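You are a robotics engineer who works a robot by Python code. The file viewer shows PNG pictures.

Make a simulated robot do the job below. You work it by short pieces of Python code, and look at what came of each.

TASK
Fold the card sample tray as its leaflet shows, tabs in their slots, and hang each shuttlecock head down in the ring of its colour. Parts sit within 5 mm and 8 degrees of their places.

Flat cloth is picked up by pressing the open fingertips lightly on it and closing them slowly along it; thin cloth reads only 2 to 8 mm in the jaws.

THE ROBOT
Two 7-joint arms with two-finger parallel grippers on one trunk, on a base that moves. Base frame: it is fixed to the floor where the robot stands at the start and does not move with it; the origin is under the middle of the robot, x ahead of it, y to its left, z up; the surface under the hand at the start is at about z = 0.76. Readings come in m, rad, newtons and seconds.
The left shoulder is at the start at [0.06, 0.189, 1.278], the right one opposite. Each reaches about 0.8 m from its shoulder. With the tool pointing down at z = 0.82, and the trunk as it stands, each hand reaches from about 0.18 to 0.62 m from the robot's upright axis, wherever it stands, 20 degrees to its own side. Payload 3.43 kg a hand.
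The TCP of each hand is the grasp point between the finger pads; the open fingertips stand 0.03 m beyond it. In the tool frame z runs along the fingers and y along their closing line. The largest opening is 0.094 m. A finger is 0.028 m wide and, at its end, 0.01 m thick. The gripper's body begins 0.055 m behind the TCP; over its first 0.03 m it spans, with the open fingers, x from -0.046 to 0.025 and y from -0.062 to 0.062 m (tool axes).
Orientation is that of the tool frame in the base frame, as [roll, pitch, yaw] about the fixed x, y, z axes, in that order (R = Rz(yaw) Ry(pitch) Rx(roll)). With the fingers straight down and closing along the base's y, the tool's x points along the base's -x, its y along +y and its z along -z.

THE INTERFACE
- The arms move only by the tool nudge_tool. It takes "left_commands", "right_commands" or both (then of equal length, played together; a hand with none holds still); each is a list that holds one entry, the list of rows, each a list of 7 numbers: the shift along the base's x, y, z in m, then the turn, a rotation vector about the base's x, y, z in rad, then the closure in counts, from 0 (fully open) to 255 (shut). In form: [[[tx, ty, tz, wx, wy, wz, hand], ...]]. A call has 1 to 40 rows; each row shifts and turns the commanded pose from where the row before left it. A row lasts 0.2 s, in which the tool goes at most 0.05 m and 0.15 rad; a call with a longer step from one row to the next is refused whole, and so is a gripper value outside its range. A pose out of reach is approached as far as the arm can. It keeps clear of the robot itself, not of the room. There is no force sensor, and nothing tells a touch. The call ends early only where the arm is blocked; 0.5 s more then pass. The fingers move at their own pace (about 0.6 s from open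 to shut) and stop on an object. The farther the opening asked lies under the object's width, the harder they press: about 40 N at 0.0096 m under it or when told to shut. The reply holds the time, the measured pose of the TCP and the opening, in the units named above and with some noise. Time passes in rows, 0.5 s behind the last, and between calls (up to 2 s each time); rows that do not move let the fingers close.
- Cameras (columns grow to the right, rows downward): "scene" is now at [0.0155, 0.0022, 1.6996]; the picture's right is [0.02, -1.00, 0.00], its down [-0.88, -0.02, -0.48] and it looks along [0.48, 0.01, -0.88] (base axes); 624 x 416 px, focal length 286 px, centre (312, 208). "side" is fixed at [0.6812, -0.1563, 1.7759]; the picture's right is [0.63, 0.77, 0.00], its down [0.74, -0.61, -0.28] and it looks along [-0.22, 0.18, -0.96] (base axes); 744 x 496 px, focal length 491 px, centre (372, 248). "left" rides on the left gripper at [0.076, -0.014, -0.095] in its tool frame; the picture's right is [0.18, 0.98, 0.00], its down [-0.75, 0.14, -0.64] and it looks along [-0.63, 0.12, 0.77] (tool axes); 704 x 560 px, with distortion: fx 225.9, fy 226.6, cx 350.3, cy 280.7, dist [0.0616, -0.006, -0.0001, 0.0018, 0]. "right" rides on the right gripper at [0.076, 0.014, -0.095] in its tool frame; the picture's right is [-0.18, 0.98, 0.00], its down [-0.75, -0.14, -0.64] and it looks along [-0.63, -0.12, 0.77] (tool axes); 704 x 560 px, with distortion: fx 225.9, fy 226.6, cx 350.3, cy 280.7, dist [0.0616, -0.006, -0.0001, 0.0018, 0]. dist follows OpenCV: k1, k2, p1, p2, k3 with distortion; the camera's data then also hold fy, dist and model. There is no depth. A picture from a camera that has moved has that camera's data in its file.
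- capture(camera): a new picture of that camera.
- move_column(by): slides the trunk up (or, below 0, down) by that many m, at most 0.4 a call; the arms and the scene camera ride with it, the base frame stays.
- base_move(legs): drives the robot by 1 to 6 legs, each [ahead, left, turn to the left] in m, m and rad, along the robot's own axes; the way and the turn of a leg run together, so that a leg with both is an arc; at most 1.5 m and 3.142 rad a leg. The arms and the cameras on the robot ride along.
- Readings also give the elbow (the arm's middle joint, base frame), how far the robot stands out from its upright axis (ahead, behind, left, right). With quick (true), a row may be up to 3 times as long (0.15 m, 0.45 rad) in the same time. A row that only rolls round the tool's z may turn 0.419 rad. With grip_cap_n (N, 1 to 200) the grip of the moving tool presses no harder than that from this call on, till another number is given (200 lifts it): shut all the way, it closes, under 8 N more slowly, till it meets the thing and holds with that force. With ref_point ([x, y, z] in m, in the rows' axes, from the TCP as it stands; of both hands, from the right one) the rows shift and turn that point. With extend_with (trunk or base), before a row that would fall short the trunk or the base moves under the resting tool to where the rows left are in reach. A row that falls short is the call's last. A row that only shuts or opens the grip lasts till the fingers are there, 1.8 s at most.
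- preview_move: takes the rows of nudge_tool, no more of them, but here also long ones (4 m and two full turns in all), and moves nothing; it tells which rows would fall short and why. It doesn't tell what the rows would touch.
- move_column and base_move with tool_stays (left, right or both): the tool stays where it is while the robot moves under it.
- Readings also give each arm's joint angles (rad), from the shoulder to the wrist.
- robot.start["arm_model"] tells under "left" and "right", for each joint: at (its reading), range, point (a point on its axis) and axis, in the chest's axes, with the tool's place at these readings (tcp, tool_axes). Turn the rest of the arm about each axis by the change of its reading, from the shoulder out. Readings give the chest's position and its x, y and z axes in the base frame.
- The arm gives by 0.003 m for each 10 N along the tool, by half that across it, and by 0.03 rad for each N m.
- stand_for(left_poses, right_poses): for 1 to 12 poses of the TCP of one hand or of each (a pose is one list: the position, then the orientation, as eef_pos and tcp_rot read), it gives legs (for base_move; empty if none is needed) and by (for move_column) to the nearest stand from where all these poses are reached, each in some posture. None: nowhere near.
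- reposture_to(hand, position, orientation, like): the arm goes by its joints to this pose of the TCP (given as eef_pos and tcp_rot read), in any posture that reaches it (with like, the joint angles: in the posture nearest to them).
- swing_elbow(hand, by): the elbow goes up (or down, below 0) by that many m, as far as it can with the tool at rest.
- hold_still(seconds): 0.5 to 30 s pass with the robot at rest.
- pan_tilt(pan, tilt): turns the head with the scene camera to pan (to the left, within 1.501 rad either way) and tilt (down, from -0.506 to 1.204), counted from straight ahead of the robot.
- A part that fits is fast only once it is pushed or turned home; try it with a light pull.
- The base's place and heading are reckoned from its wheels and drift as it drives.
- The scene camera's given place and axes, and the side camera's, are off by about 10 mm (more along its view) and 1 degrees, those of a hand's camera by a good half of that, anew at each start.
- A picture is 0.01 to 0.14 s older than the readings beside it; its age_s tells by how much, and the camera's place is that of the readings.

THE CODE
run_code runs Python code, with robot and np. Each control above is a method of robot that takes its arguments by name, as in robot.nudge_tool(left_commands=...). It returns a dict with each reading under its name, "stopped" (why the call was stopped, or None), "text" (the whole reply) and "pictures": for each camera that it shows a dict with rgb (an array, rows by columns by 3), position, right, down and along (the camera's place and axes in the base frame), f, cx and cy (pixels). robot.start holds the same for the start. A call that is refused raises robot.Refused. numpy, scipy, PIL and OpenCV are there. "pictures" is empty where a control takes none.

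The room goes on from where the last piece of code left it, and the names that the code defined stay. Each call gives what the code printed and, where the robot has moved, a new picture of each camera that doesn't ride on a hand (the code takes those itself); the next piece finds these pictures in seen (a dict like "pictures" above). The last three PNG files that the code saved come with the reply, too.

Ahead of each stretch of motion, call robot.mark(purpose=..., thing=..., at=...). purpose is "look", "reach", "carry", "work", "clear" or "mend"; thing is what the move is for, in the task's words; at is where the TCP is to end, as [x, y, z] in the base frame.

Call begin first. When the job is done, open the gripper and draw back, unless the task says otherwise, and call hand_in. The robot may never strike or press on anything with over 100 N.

Request:
begin()

```text
The code runs in /workdir/runs/start0.
t: 0.0
left_eef_pos: [0.4299, 0.2698, 0.9896]
left_tcp_rot: [-3.142, -0.002, -3.141]
left_opening: 0.0941
left_joint angles: [0.218, 0.703, 0.384, 1.735, 0.0, 0.319, -0.218]
left_elbow: [0.3126, 0.2459, 1.4423]
right_eef_pos: [0.3277, -0.121, 1.0639]
right_tcp_rot: [-3.141, -0.001, -3.141]
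right_opening: 0.0939
right_joint angles: [-0.248, 0.272, 0.471, 2.152, 0.0, 0.244, 0.248]
right_elbow: [0.2288, -0.1457, 1.5238]
trunk travel left (down, up): [-0.85, 0.14]
robot x, y, heading: [0.0011, 0.0011, 0.0]
stands out: [0.477, 0.23, 0.333, 0.268]
chest position: [0.003, 0.0003, 1.2775]
chest axes: [[1.0, 0.0, -0.0016], [0.0, 1.0, -0.0005], [0.0016, 0.0005, 1.0]]
head pan, tilt: [0.019, 1.066]
at 0 s; pictures: scene, side
```

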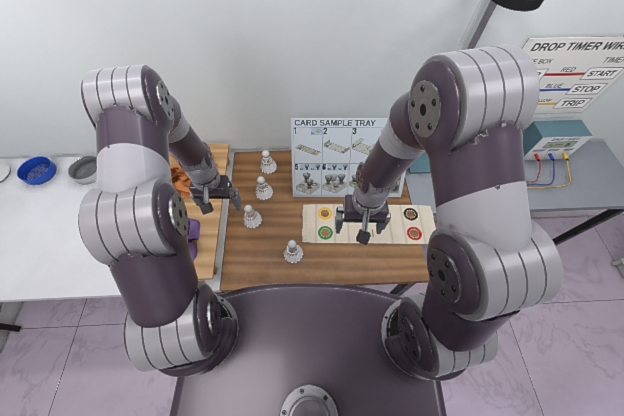

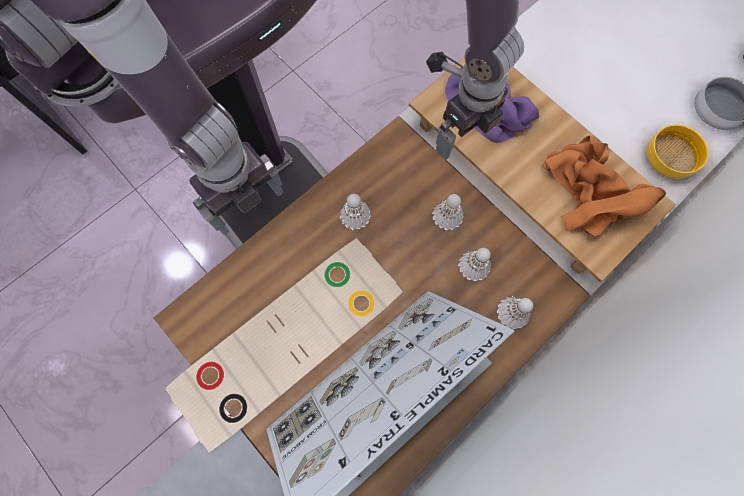

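```python
from PIL import Image
import cv2, os, json
print(os.getcwd())
def save(im,name,scale=1,crop=None):
    a=im['rgb'] if isinstance(im,dict) else im
    a=np.asarray(a).astype(np.uint8)
    if crop is not None:
        x0,y0,x1,y1=crop; a=a[y0:y1,x0:x1]
    if scale!=1: a=cv2.resize(a,None,fx=scale,fy=scale,interpolation=cv2.INTER_CUBIC)
    Image.fromarray(a).save(name)
P={}
for c in ['scene','side','left','right']:
    r=robot.capture(camera=c)
    P[c]=r['pictures'][c]
    print(c,{k:v for k,v in P[c].items() if k!='rgb'})
save(P['left'],'l.png',1.5); save(P['right'],'r.png',1.5); save(P['side'],'s.png',4,(250,270,530,496))
print(robot.start.keys()); print(robot.start['arm_model'])
```

```text
/workdir/runs/start0
scene {'position': array([0.0155, 0.0022, 1.6996]), 'right': array([ 1.900e-02, -9.998e-01,  5.000e-04]), 'down': array([-0.8758, -0.0169, -0.4823]), 'along': array([ 0.4822,  0.0088, -0.876 ]), 'f': 286.4, 'cx': 312.0, 'cy': 208.0, 'age_s': 0.023}
side {'position': array([ 0.6812, -0.1563,  1.7759]), 'right': array([0.6324, 0.7747, 0.    ]), 'down': array([ 0.7435, -0.6069, -0.2807]), 'along': array([-0.2175,  0.1775, -0.9598]), 'f': 491.4, 'cx': 372.0, 'cy': 248.0, 'age_s': 0.022}
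left {'position': array([0.3542, 0.2577, 1.0853]), 'right': array([-1.839e-01,  9.829e-01,  6.000e-04]), 'down': array([0.7539, 0.1407, 0.6416]), 'along': array([ 0.6306,  0.1184, -0.7669]), 'f': 225.9, 'cx': 350.3, 'cy': 280.7, 'fy': 226.6, 'dist': array([ 0.0616, -0.006 , -0.0001,  0.0018,  0.    ]), 'model': 'radial', 'age_s': 0.04}
right {'position': array([ 0.2529, -0.1068,  1.1596]), 'right': array([1.848e-01, 9.828e-01, 5.000e-04]), 'down': array([ 0.7548, -0.1423,  0.6404]), 'along': array([ 0.6295, -0.1179, -0.7681]), 'f': 225.9, 'cx': 350.3, 'cy': 280.7, 'fy': 226.6, 'dist': array([ 0.0616, -0.006 , -0.0001,  0.0018,  0.    ]), 'model': 'radial', 'age_s': 0.043}
dict_keys(['stopped', 'text', 't', 'left_eef_pos', 'left_tcp_rot', 'left_opening', 'left_joint angles', 'left_elbow', 'right_eef_pos', 'right_tcp_rot', 'right_opening', 'right_joint angles', 'right_elbow', 'trunk travel left (down, up)', 'robot x, y, heading', 'stands out', 'chest position', 'chest axes', 'head pan, tilt', 'pictures', 'arm_model'])
{'left': {'at': [0.21782, 0.70284, 0.38415, 1.73521, 0.00017, 0.3187, -0.21799], 'range': [[-2.25147, 2.25147], [-0.31416, 2.70526], [-0.45379, 1.65806], [0.03491, 2.56563], [-2.86234, 2.86234], [-2.00713, 0.95993], [-3.00197, 3.00197]], 'point': [[0.0581, 0.1883, -0.0994], [0.0579, 0.1882, 0.0006], [0.1579, 0.2103, 0.1219], [0.3108, 0.2441, 0.1653], [0.3696, 0.2572, 0.0941], [0.4263, 0.2697, -0.0804], [0.4265, 0.2698, -0.1504]], 'axis': [[-0.0016, -0.0005, 1.0], [-0.216, 0.9764, 0.0001], [-0.216, 0.9764, 0.0001], [-0.216, 0.9764, 0.0001], [-0.3081, -0.0683, 0.9489], [-0.2162, 0.9763, 0.0001], [-0.0023, -0.0006, 1.0]], 'slides': [False, False, False, False, False, False, False], 'tcp': [0.4268, 0.2698, -0.2854], 'tool_axes': [[-1.0, 0.0001, -0.0023], [0.0001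, 1.0, 0.0006], [0.0023, 0.0006, -1.0]]}, 'right': {'at': [-0.24801, 0.27279, 0.47054, 2.15286, -0.0007, 0.24487, 0.24853], 'range': [[-2.25147, 2.25147], [-0.31416, 2.70526], [-0.45379, 1.65806], [0.03491, 2.56563], [-2.86234, 2.86234], [-2.00713, 0.95993], [-3.00197, 3.00197]], 'point': [[0.0581, -0.1894, -0.0996], [0.0579, -0.1894, 0.0004], [0.0991, -0.179, 0.1534], [0.2279, -0.1464, 0.247], [0.281, -0.133, 0.1716], [0.3246, -0.1219, -0.0068], [0.3248, -0.1219, -0.0768]], 'axis': [[0.0016, 0.0005, -1.0], [-0.2455, 0.9694, 0.0001], [-0.2455, 0.9694, 0.0001], [-0.2455, 0.9694, 0.0001], [0.2371, 0.0601, -0.9696], [-0.2461, 0.9692, -0.0001], [0.0022, 0.0005, -1.0]], 'slides': [False, False, False, False, False, False, False], 'tcp': [0.3251, -0.1218, -0.2118], 'tool_axes': [[-1.0, -0.0001, -0.0022], [-0.0001, 1.0, 0.0005], [0.0022, 0.0005, -1.0]]}}
at 0 s; pictures: l.png, r.png, s.png
```

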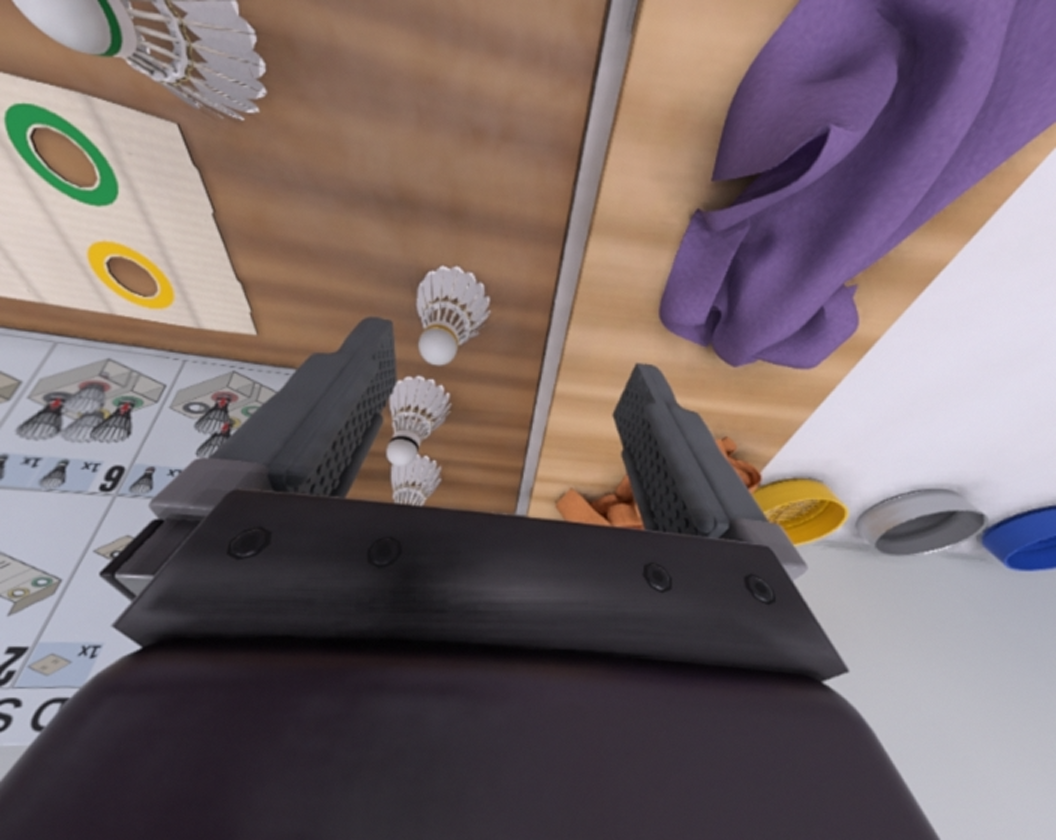

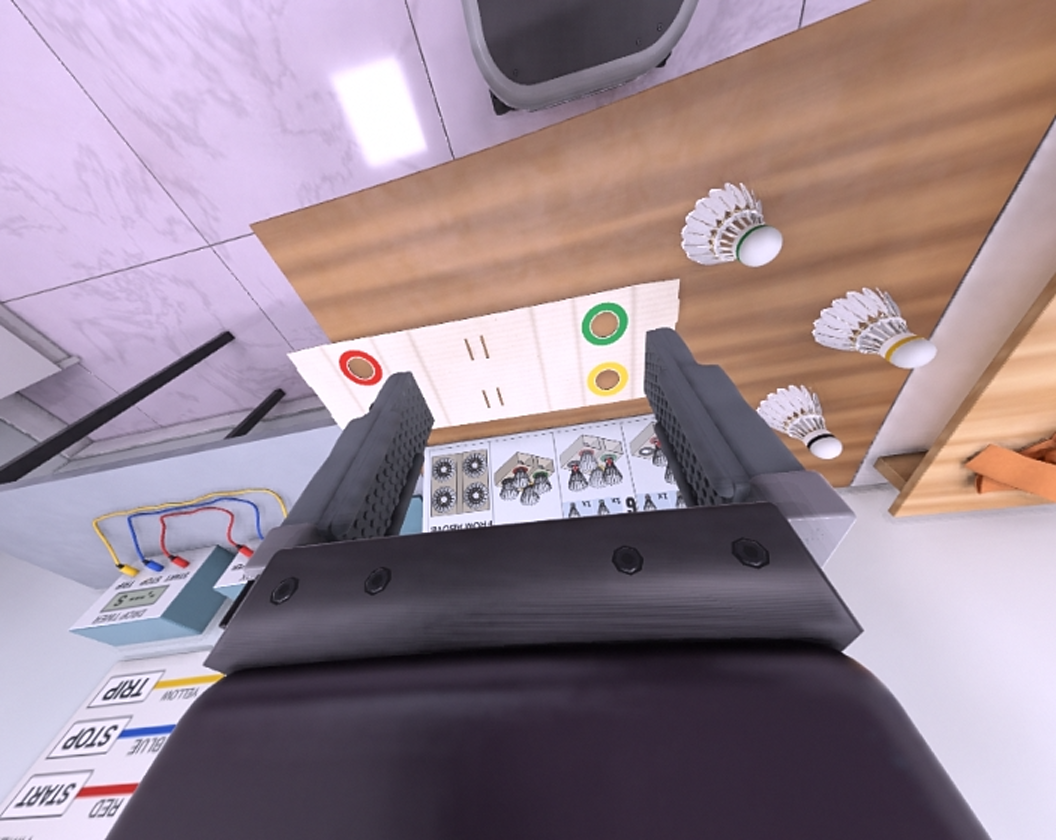

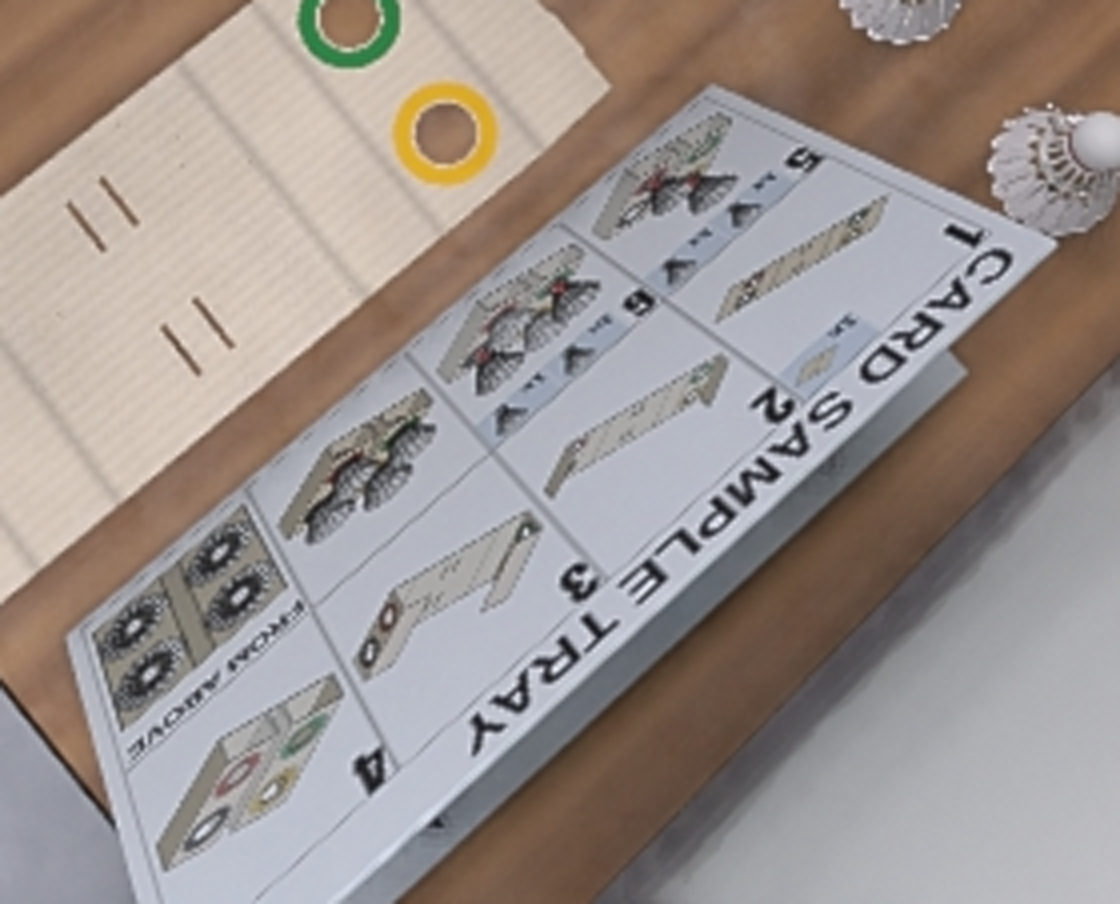

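```python
from scipy.spatial.transform import Rotation as Rot
def camR(c): return np.array([c['right'],c['down'],c['along']]).T
def camK(c): return np.array([[c['f'],0,c['cx']],[0,c.get('fy',c['f']),c['cy']],[0,0,1.]])
def ray(c,uv):
    uv=np.array(uv,float).reshape(-1,1,2)
    n=cv2.undistortPointsIter(uv,camK(c),np.array(c.get('dist',np.zeros(5)),float),None,None,(cv2.TERM_CRITERIA_COUNT|cv2.TERM_CRITERIA_EPS,50,1e-9)).reshape(-1,2)
    d=np.c_[n,np.ones(len(n))]@camR(c).T
    return d/np.linalg.norm(d,axis=1,keepdims=True)
def onz(c,uv,z):
    d=ray(c,uv); p=np.array(c['position'])
    return (p+d*((z-p[2])/d[:,2])[:,None]).squeeze()
def proj(c,X):
    X=np.array(X,float).reshape(-1,3)
    q=(X-c['position'])@camR(c)
    x=q[:,0]/q[:,2]; y=q[:,1]/q[:,2]
    k=np.array(c.get('dist',np.zeros(5)),float); r2=x*x+y*y
    rad=1+k[0]*r2+k[1]*r2*r2+k[4]*r2**3
    xd=x*rad+2*k[2]*x*y+k[3]*(r2+2*x*x); yd=y*rad+k[2]*(r2+2*y*y)+2*k[3]*x*y
    uv=np.c_[c['f']*xd+c['cx'],c.get('fy',c['f'])*yd+c['cy']]
    uv[(q[:,2]<=0)|(r2>7)]=-1e4
    return uv
def tri(obs):
    A=np.zeros((3,3));b=np.zeros(3)
    for c,uv in obs:
        d=ray(c,uv)[0];M=np.eye(3)-np.outer(d,d);A+=M;b+=M@np.array(c['position'])
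    X=np.linalg.solve(A,b)
    return X,[np.round(proj(c,X)[0]-uv,1) for c,uv in obs]
def rect(c,O,U,V,w,h):
    jj,ii=np.meshgrid(np.arange(w),np.arange(h))
    X=np.array(O)+jj.reshape(-1,1)*np.array(U)+ii.reshape(-1,1)*np.array(V)
    uv=proj(c,X).astype(np.float32)
    return cv2.remap(np.asarray(c['rgb']).astype(np.uint8),uv[:,0].reshape(h,w),uv[:,1].reshape(h,w),cv2.INTER_CUBIC)
def top(c,z=0.76,x0=0.22,x1=0.72,y0=-0.45,y1=0.35,res=0.0006,grid=0.05):
    w=int((y1-y0)/res);h=int((x1-x0)/res)
    a=rect(c,[x1,y1,z],[0,-res,0],[-res,0,0],w,h).copy()
    if grid:
        for x in np.arange(np.ceil(x0/grid)*grid,x1,grid):
            i=int(round((x1-x)/res)); cv2.line(a,(0,i),(12,i),(0,0,255),1); cv2.putText(a,'%.2f'%x,(14,i+4),0,0.4,(0,0,255),1)
            for y in np.arange(np.ceil(y0/grid)*grid,y1,grid):
                j=int(round((y1-y)/res)); cv2.drawMarker(a,(j,i),(0,0,255),cv2.MARKER_CROSS,5,1)
        for y in np.arange(np.ceil(y0/grid)*grid,y1,grid):
            j=int(round((y1-y)/res)); cv2.putText(a,'%.2f'%y,(j-15,12),0,0.4,(0,0,255),1)
    return a
save(top(P['side']),'a.png'); save(top(P['right']),'b.png'); save(P['scene'],'c.png',5,(230,105,450,275))
```

```text
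at 0 s; pictures: a.png, b.png, c.png
```

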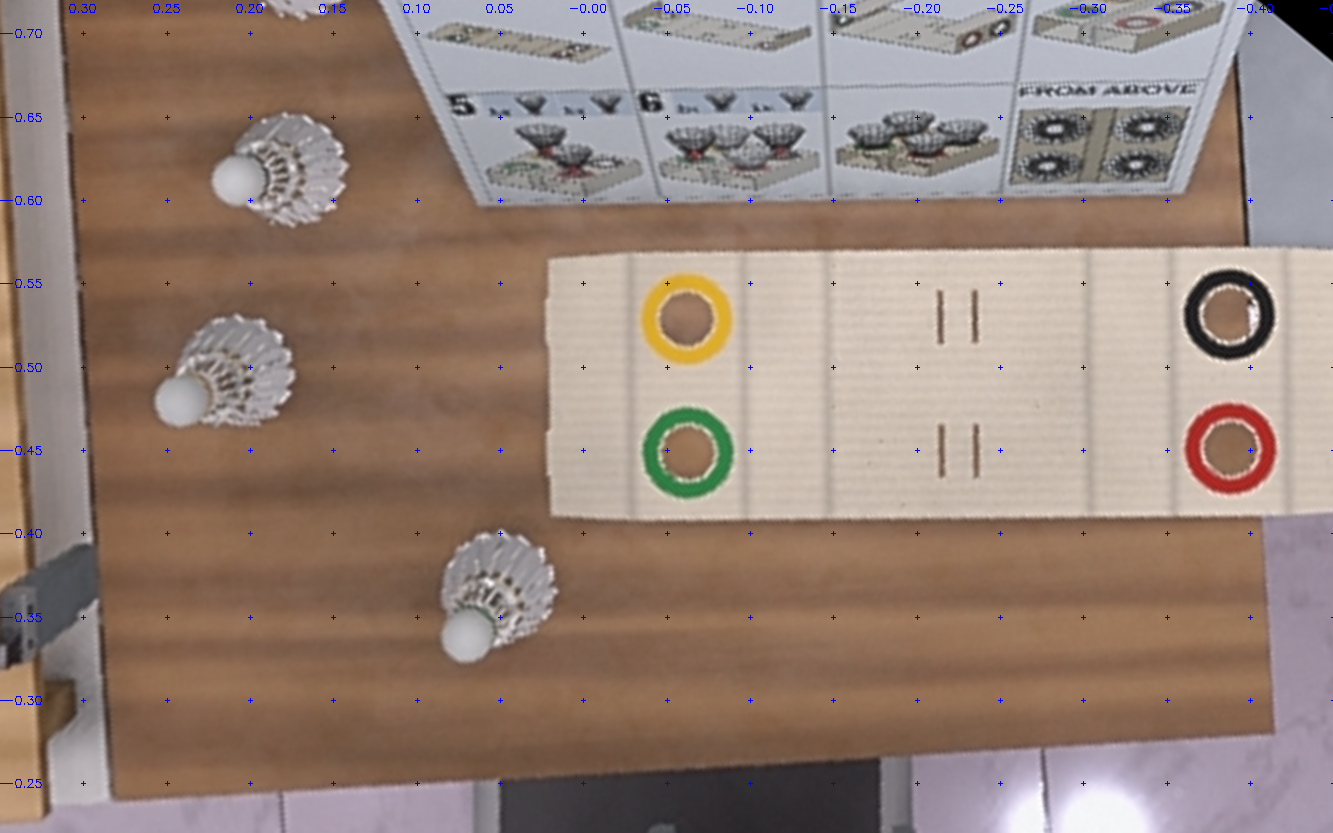

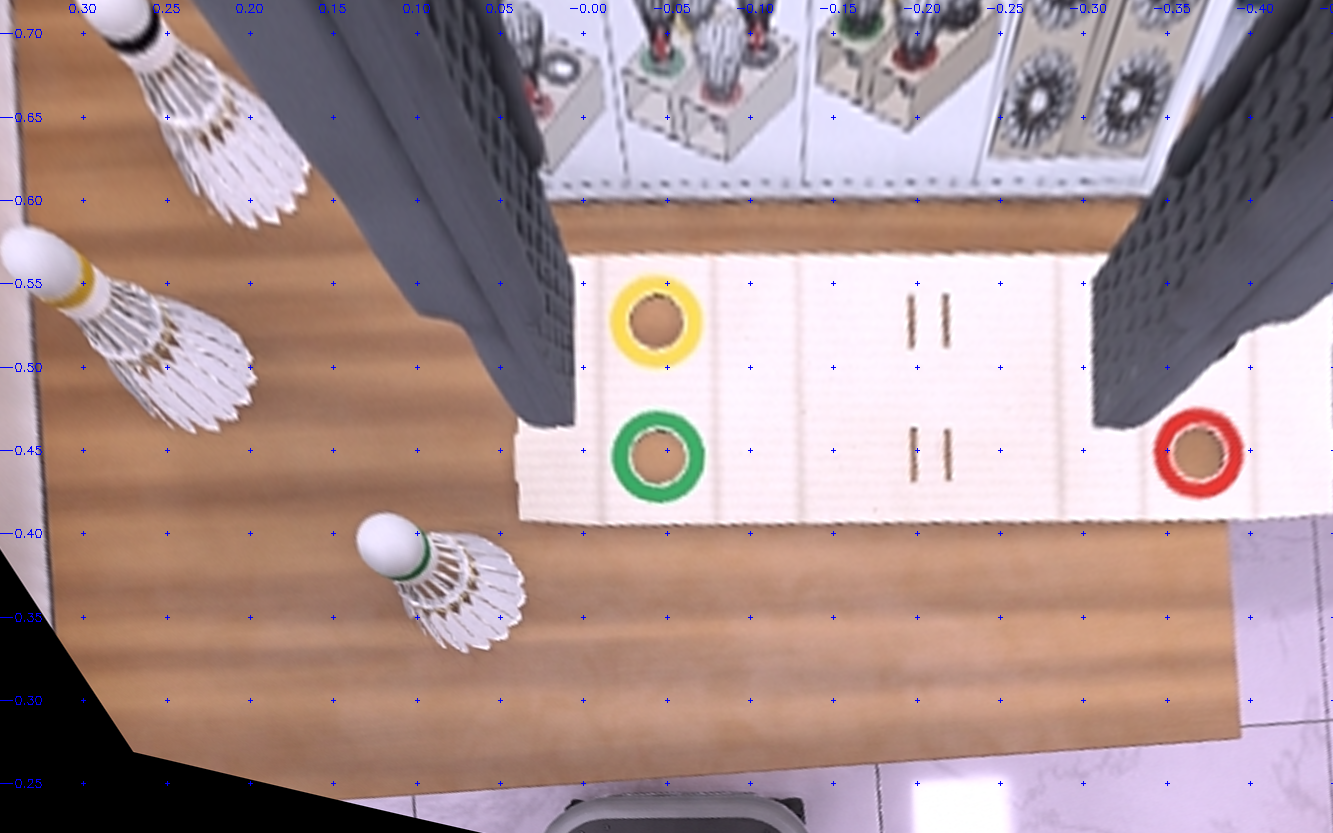

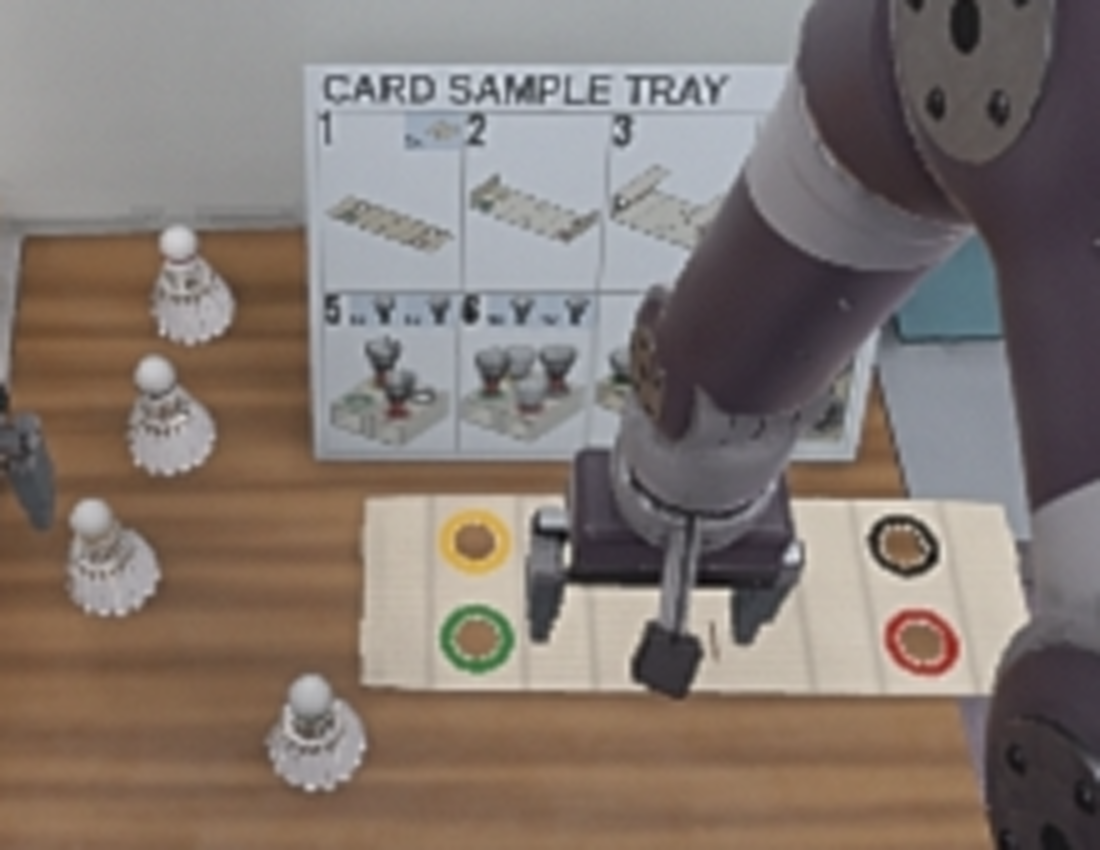

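```python
def cap(cam,n=1):
    ims=[robot.capture(camera=cam)['pictures'][cam] for i in range(n)]
    c=dict(ims[-1]); c['rgb']=np.mean([np.asarray(i['rgb'],float) for i in ims],0).round().astype(np.uint8)
    if n>1:
        for k in ['position','right','down','along']: c[k]=np.mean([i[k] for i in ims],0)
    return c
for c in P: P[c]=cap(c,6)
# leaflet corners in side picture
src=np.float32([[514,331],[300,520],[267,429],[428,291.5]])
save(P['side'],'a.png',3,(140,220,560,496))
BL=tri([(P['side'],(428,291.5)),(P['scene'],(293,197))]);print(BL)
TL=tri([(P['side'],(514,331)),(P['scene'],(291,118))]);print(TL)
BR=tri([(P['side'],(267,429)),(P['scene'],(401,197))]);print(BR)
O=TL[0];U=(BR[0]-BL[0]);V=(BL[0]-TL[0])
w,h=1500,1050
save(rect(P['side'],O-U*0.02,U/w*1.05,V/h*1.02,w,h),'b.png')
save(rect(P['right'],O-U*0.02,U/w*1.05,V/h*1.02,w,h),'c.png')
print(robot.capture(camera='side')['t'])
```

```text
(array([0.59772437, 0.07931502, 0.72482944]), [array([ 3.7, -2.1]), array([2.2, 0.6])])
(array([0.75314643, 0.08245581, 0.99020933]), [array([ 3. , -1.7]), array([1.5, 0.6])])
(array([ 0.6063553 , -0.35251744,  0.72689515]), [array([ 5.9, -3. ]), array([3.3, 0.3])])
Traceback (most recent call last):
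  File "code3", line 19, in <module>
    print(robot.capture(camera='side')['t'])
          ~~~~~~~~~~~~~~~~~~~~~~~~~~~~^^^^^
KeyError: 't'
at 0 s; pictures: a.png, b.png, c.png
```

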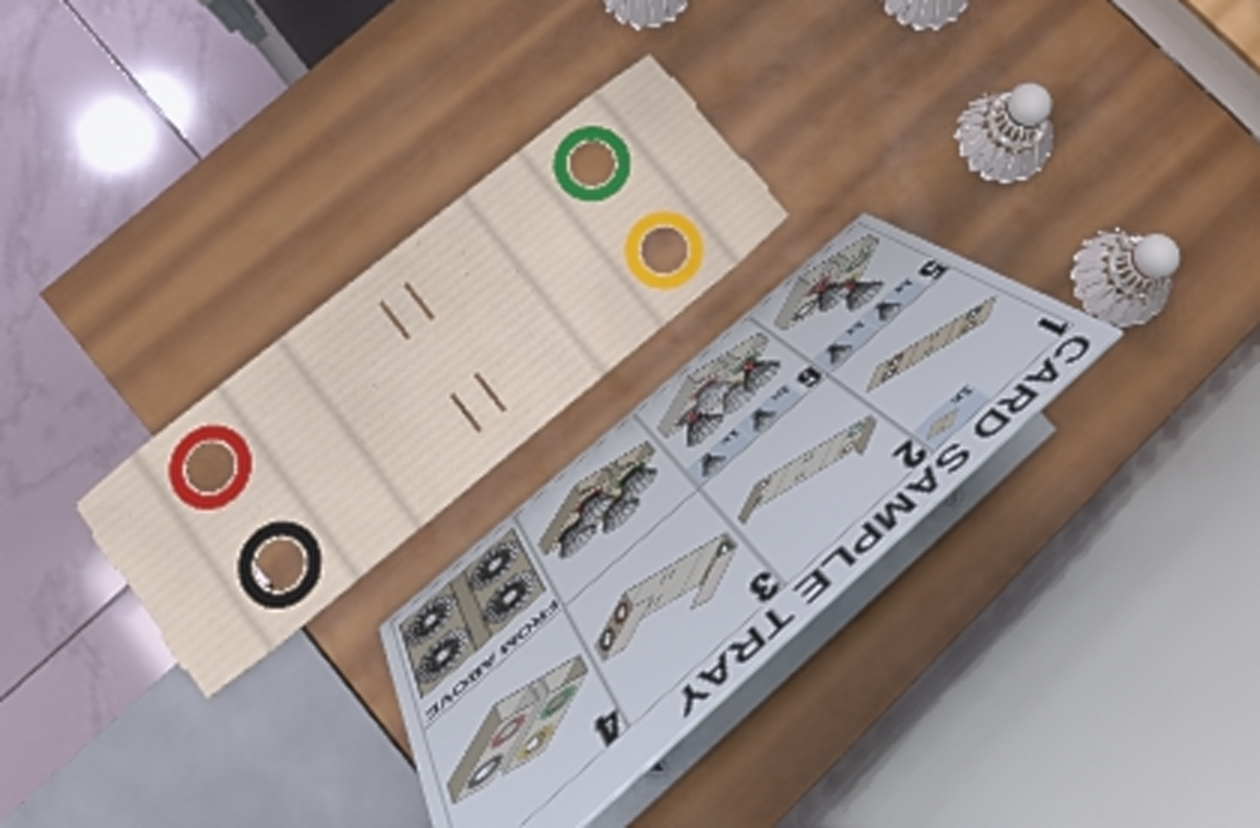

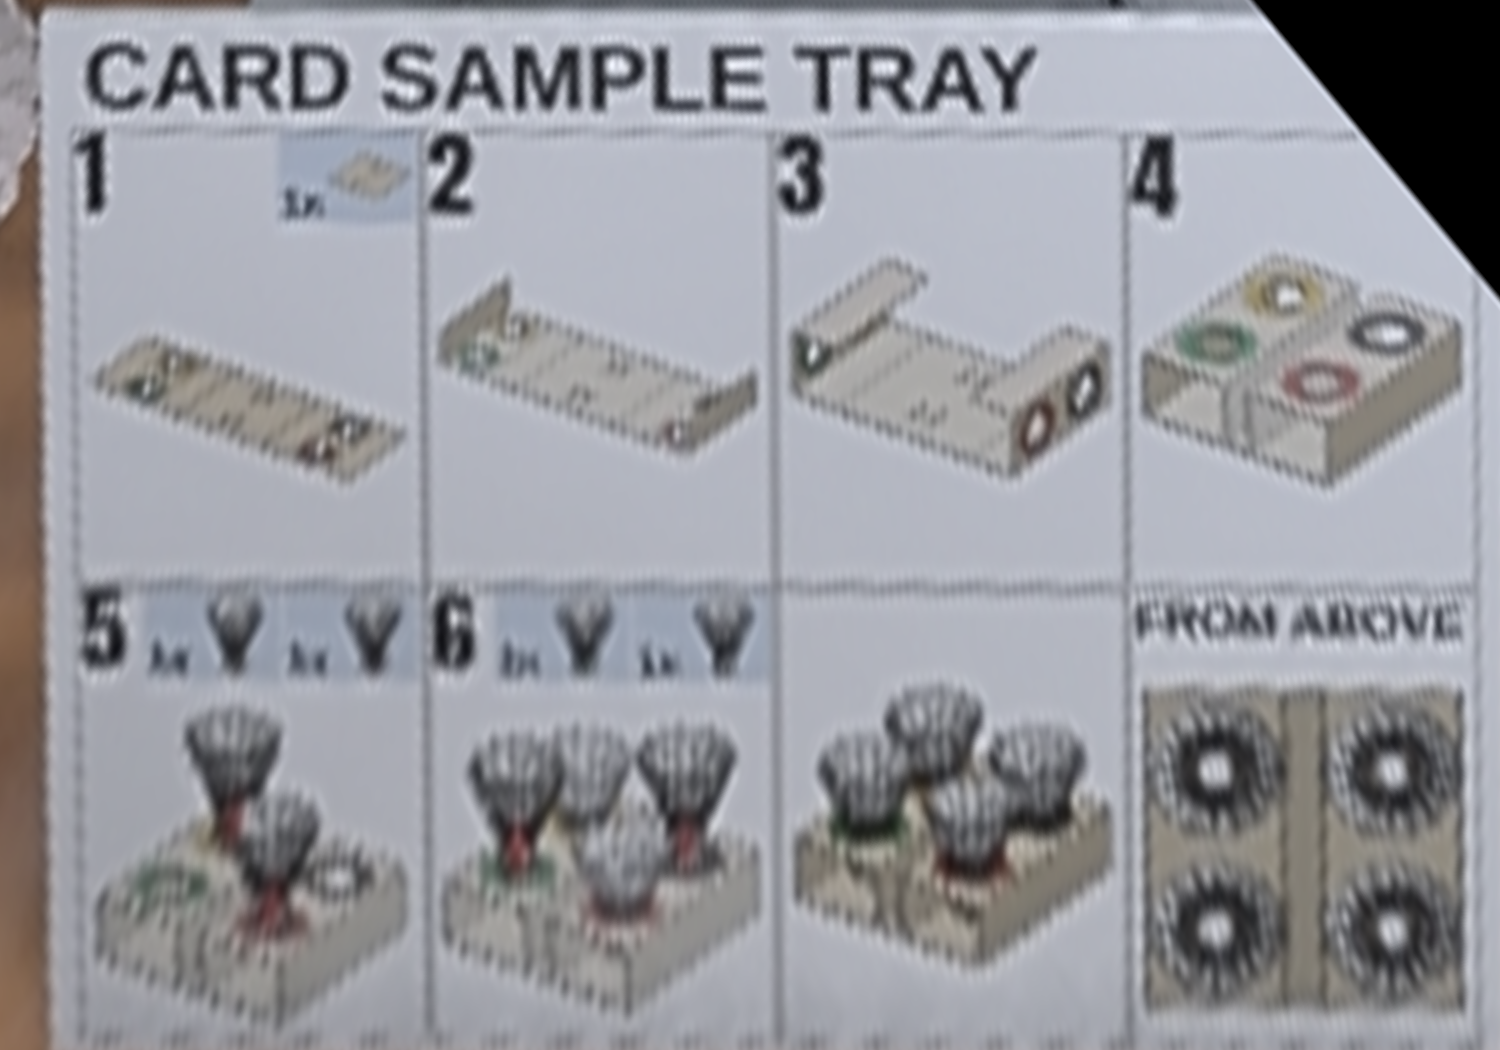

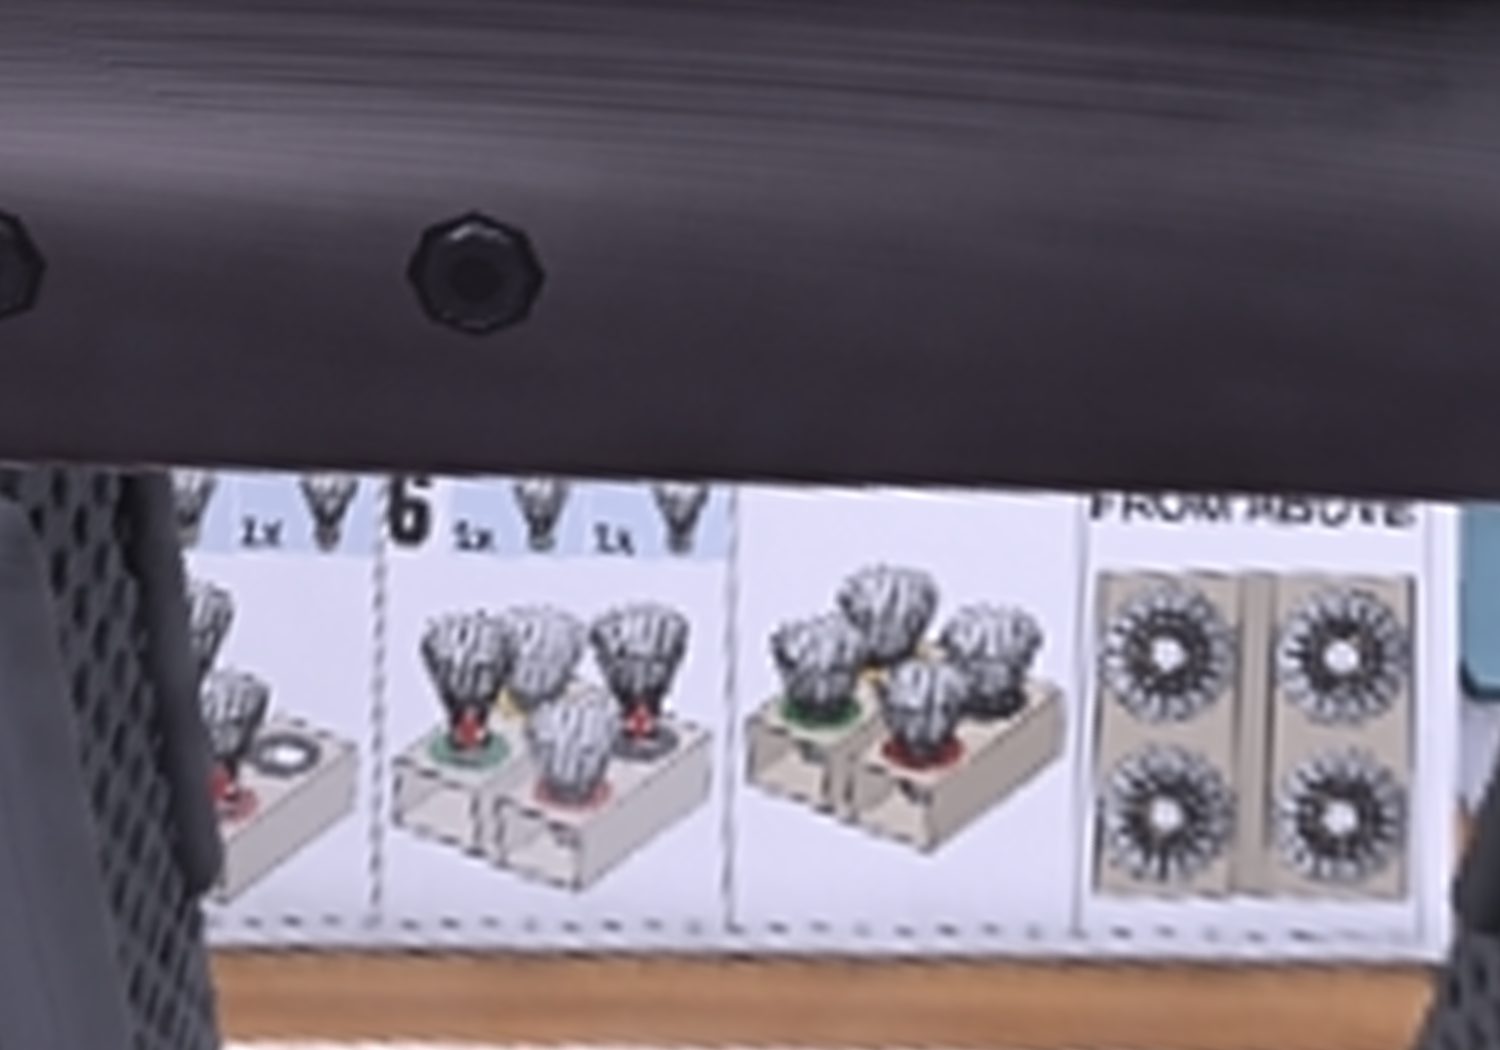

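```python
save(top(P['side'],x0=0.38,x1=0.60,y0=-0.5,y1=0.06,res=0.00035,grid=0.02),'a.png')
save(top(P['left'],x0=0.30,x1=0.60,y0=-0.14,y1=0.14,res=0.0003,grid=0.02),'b.png')
save(P['side'],'c.png',6,(400,20,540,170))
```

```text
at 0 s; pictures: a.png, b.png, c.png
```

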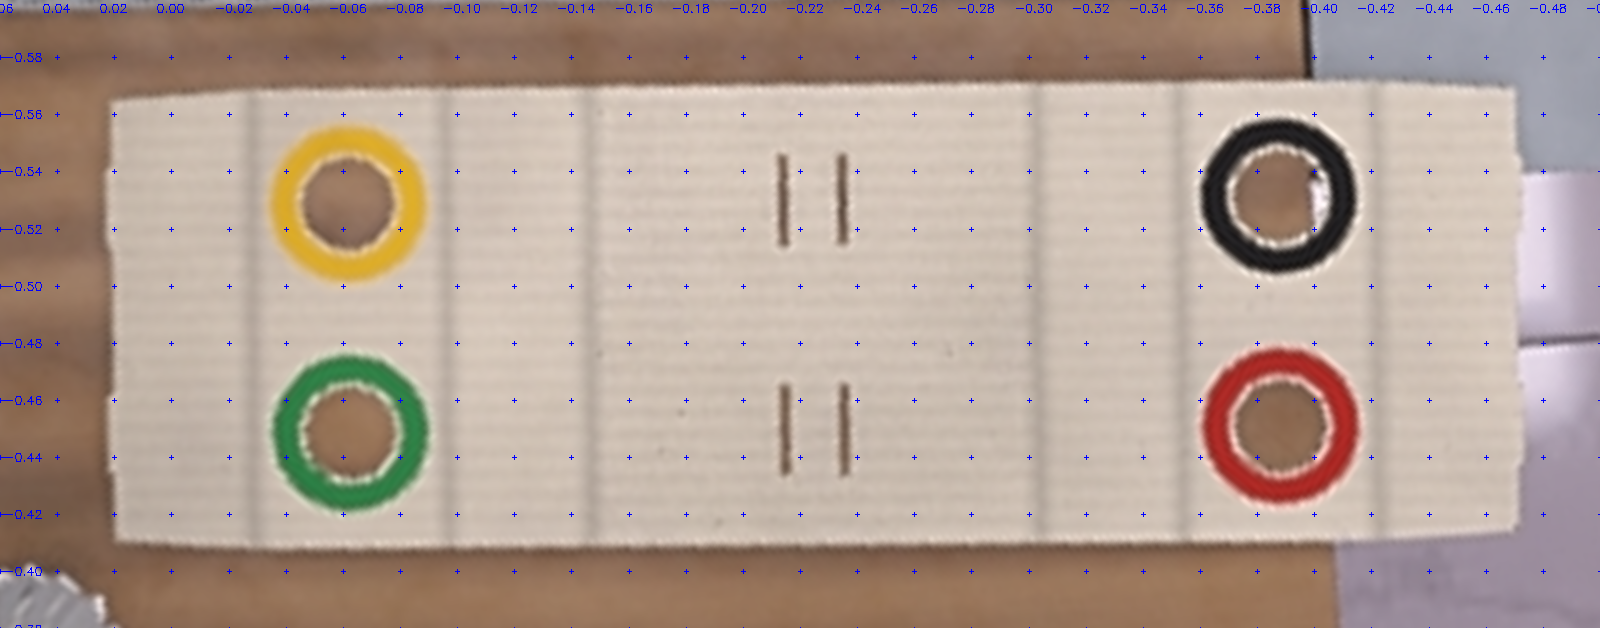

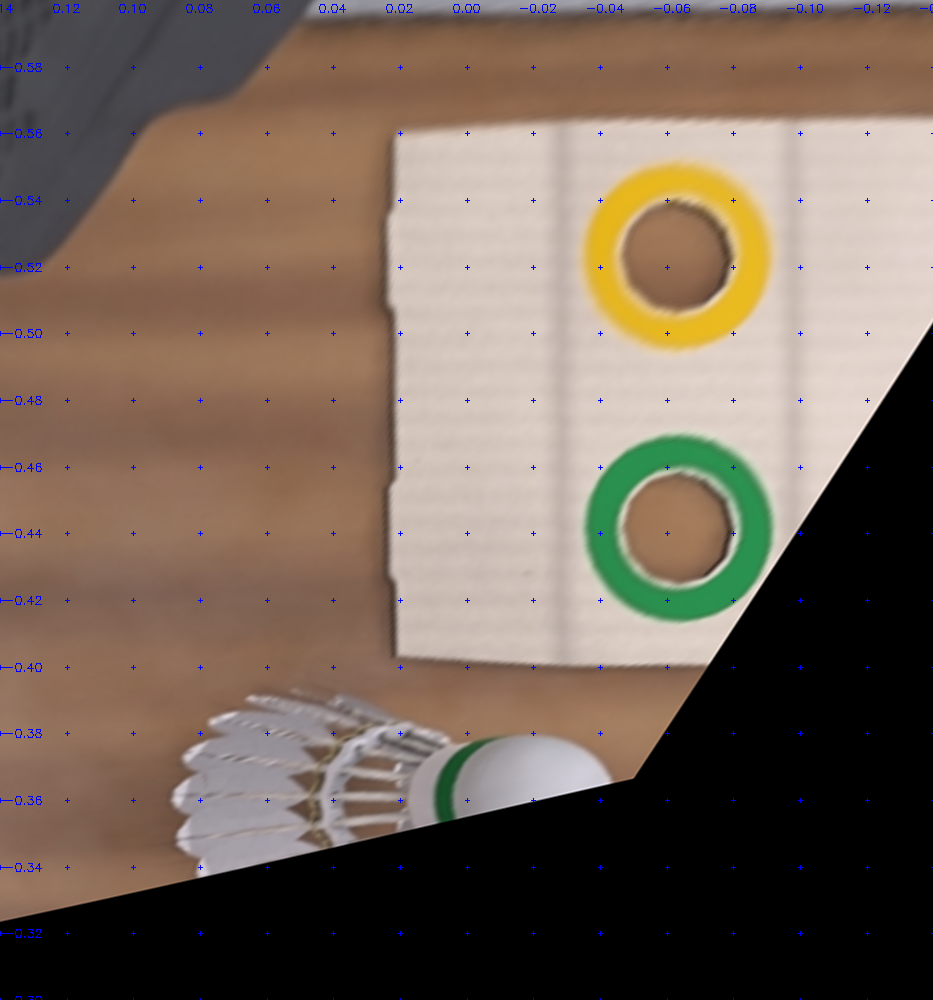

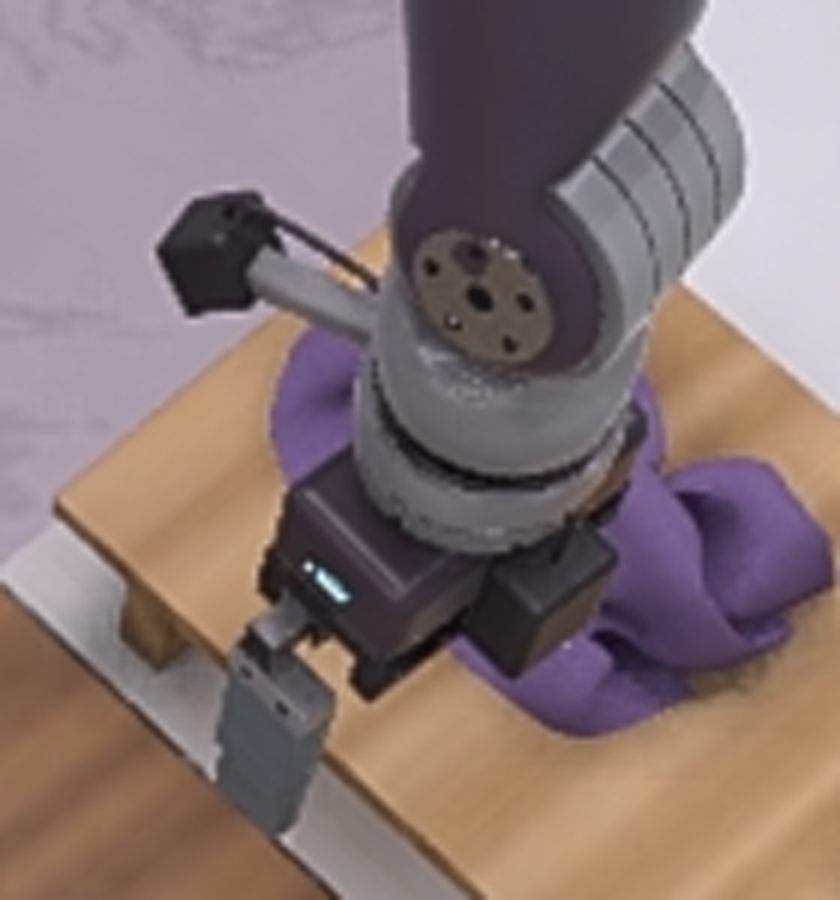

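```python
S=robot.start
def Rm(rpy): return Rot.from_euler('xyz',rpy).as_matrix()
def rv(v): return Rot.from_rotvec(v).as_matrix()
def pose(st,h): return np.array(st[h+'_eef_pos'],float),Rm(st[h+'_tcp_rot'])
AM=S['arm_model']
def fk(h,q,allp=False):
    m=AM[h];R=np.eye(3);t=np.zeros(3);pts=[]
    for i in range(7):
        a=np.array(m['axis'][i]);p=np.array(m['point'][i])
        pts.append(R@p+t)
        Ri=rv(a/np.linalg.norm(a)*(q[i]-m['at'][i]));ti=p-Ri@p
        t=R@ti+t;R=R@Ri
    T=R@np.array(m['tcp'])+t;RR=R@np.array(m['tool_axes']).T
    return (T,RR,pts) if allp else (T,RR)
LB,LW,LT,LF=0.0785,0.050,0.0685,0.048
def chain(t1,t2,t3,g=0.028):
    # (outward, up) of grip point on flap, from card centre, and flap angle
    a1,a2,a3=np.radians([t1,t1+t2,t1+t2+t3])
    o=LB+LW*np.cos(a1)+LT*np.cos(a2)+g*np.cos(a3); z=LW*np.sin(a1)+LT*np.sin(a2)+g*np.sin(a3)
    return o,z,a3
def foldpose(h,C,yaw,t1,t2,t3,g=0.028,dx=-0.005,flip=False):
    s=1 if h=='left' else -1
    o,z,a=chain(t1,t2,t3,g)
    Rz=rv([0,0,yaw])
    u=np.array([0,s*np.cos(a),np.sin(a)])
    zt=np.array([1.,0,0]);xt=u if flip else -u;yt=np.cross(zt,xt)
    return np.array(C)+Rz@np.array([dx,s*o,z]),Rz@np.array([xt,yt,zt]).T
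def rows_long(p0,poses,hand=0):
    rows=[];p,R=p0
    for q,Q in poses:
        rows.append(list(q-p)+list(Rot.from_matrix(Q@R.T).as_rotvec())+[hand]);p,R=q,Q
    return [[float(x) for x in r] for r in rows]
seq=[(0,0,0),(0,0,55),(0,0,110),(0,50,95),(0,105,90),(20,90,90),(45,90,90),(60,90,90),(70,90,90),(80,90,90),(85,90,90),(90,90,90)]
for D,hh in [(0.5,0.1),(0.45,0.15),(0.55,0.15)]:
    ps=[foldpose('right',[D,0,0.762+hh],0,*t) for t in seq]
    r=robot.preview_move(right_commands=[rows_long(pose(S,'right'),ps)])
    print(D,hh,{k:v for k,v in r.items() if k!='pictures'})
```

```text
0.5 0.1 {'stopped': None, 'text': 'right hand would fall short: row 1, 2, 3, 4, 5, 6, 7, 8, 9, 10, 11, 12 (row 1: joint 3, 6 at its end (1 is at the shoulder); short by 0.117 m and 0.873 rad; the last pose is in reach with the trunk moved by -0.05 m; with extend_with the robot looks for a place from which the rows are in reach)', 'right hand would fall short': 'row 1, 2, 3, 4, 5, 6, 7, 8, 9, 10, 11, 12 (row 1: joint 3, 6 at its end (1 is at the shoulder); short by 0.117 m and 0.873 rad; the last pose is in reach with the trunk moved by -0.05 m; with extend_with the robot looks for a place from which the rows are in reach)'}
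0.45 0.15 {'stopped': None, 'text': 'right hand would fall short: row 1, 2, 3, 4, 5, 6, 7, 8, 9, 10, 11, 12 (row 1: joint 3, 6 at its end (1 is at the shoulder); short by 0.093 m and 0.908 rad; another posture of the arm reaches the last pose; with extend_with the robot looks for a place from which the rows are in reach)', 'right hand would fall short': 'row 1, 2, 3, 4, 5, 6, 7, 8, 9, 10, 11, 12 (row 1: joint 3, 6 at its end (1 is at the shoulder); short by 0.093 m and 0.908 rad; another posture of the arm reaches the last pose; with extend_with the robot looks for a place from which the rows are in reach)'}
0.55 0.15 {'stopped': None, 'text': 'right hand would fall short: row 1, 2, 3, 4, 5, 6, 7, 8, 9, 10, 11, 12 (row 1: joint 3, 6 at its end (1 is at the shoulder); short by 0.1 m and 0.75 rad; another posture of the arm reaches the last pose; with extend_with the robot looks for a place from which the rows are in reach)', 'right hand would fall short': 'row 1, 2, 3, 4, 5, 6, 7, 8, 9, 10, 11, 12 (row 1: joint 3, 6 at its end (1 is at the shoulder); short by 0.1 m and 0.75 rad; another posture of the arm reaches the last pose; with extend_with the robot looks for a place from which the rows are in reach)'}
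at 0 s; pictures: scene, side
```

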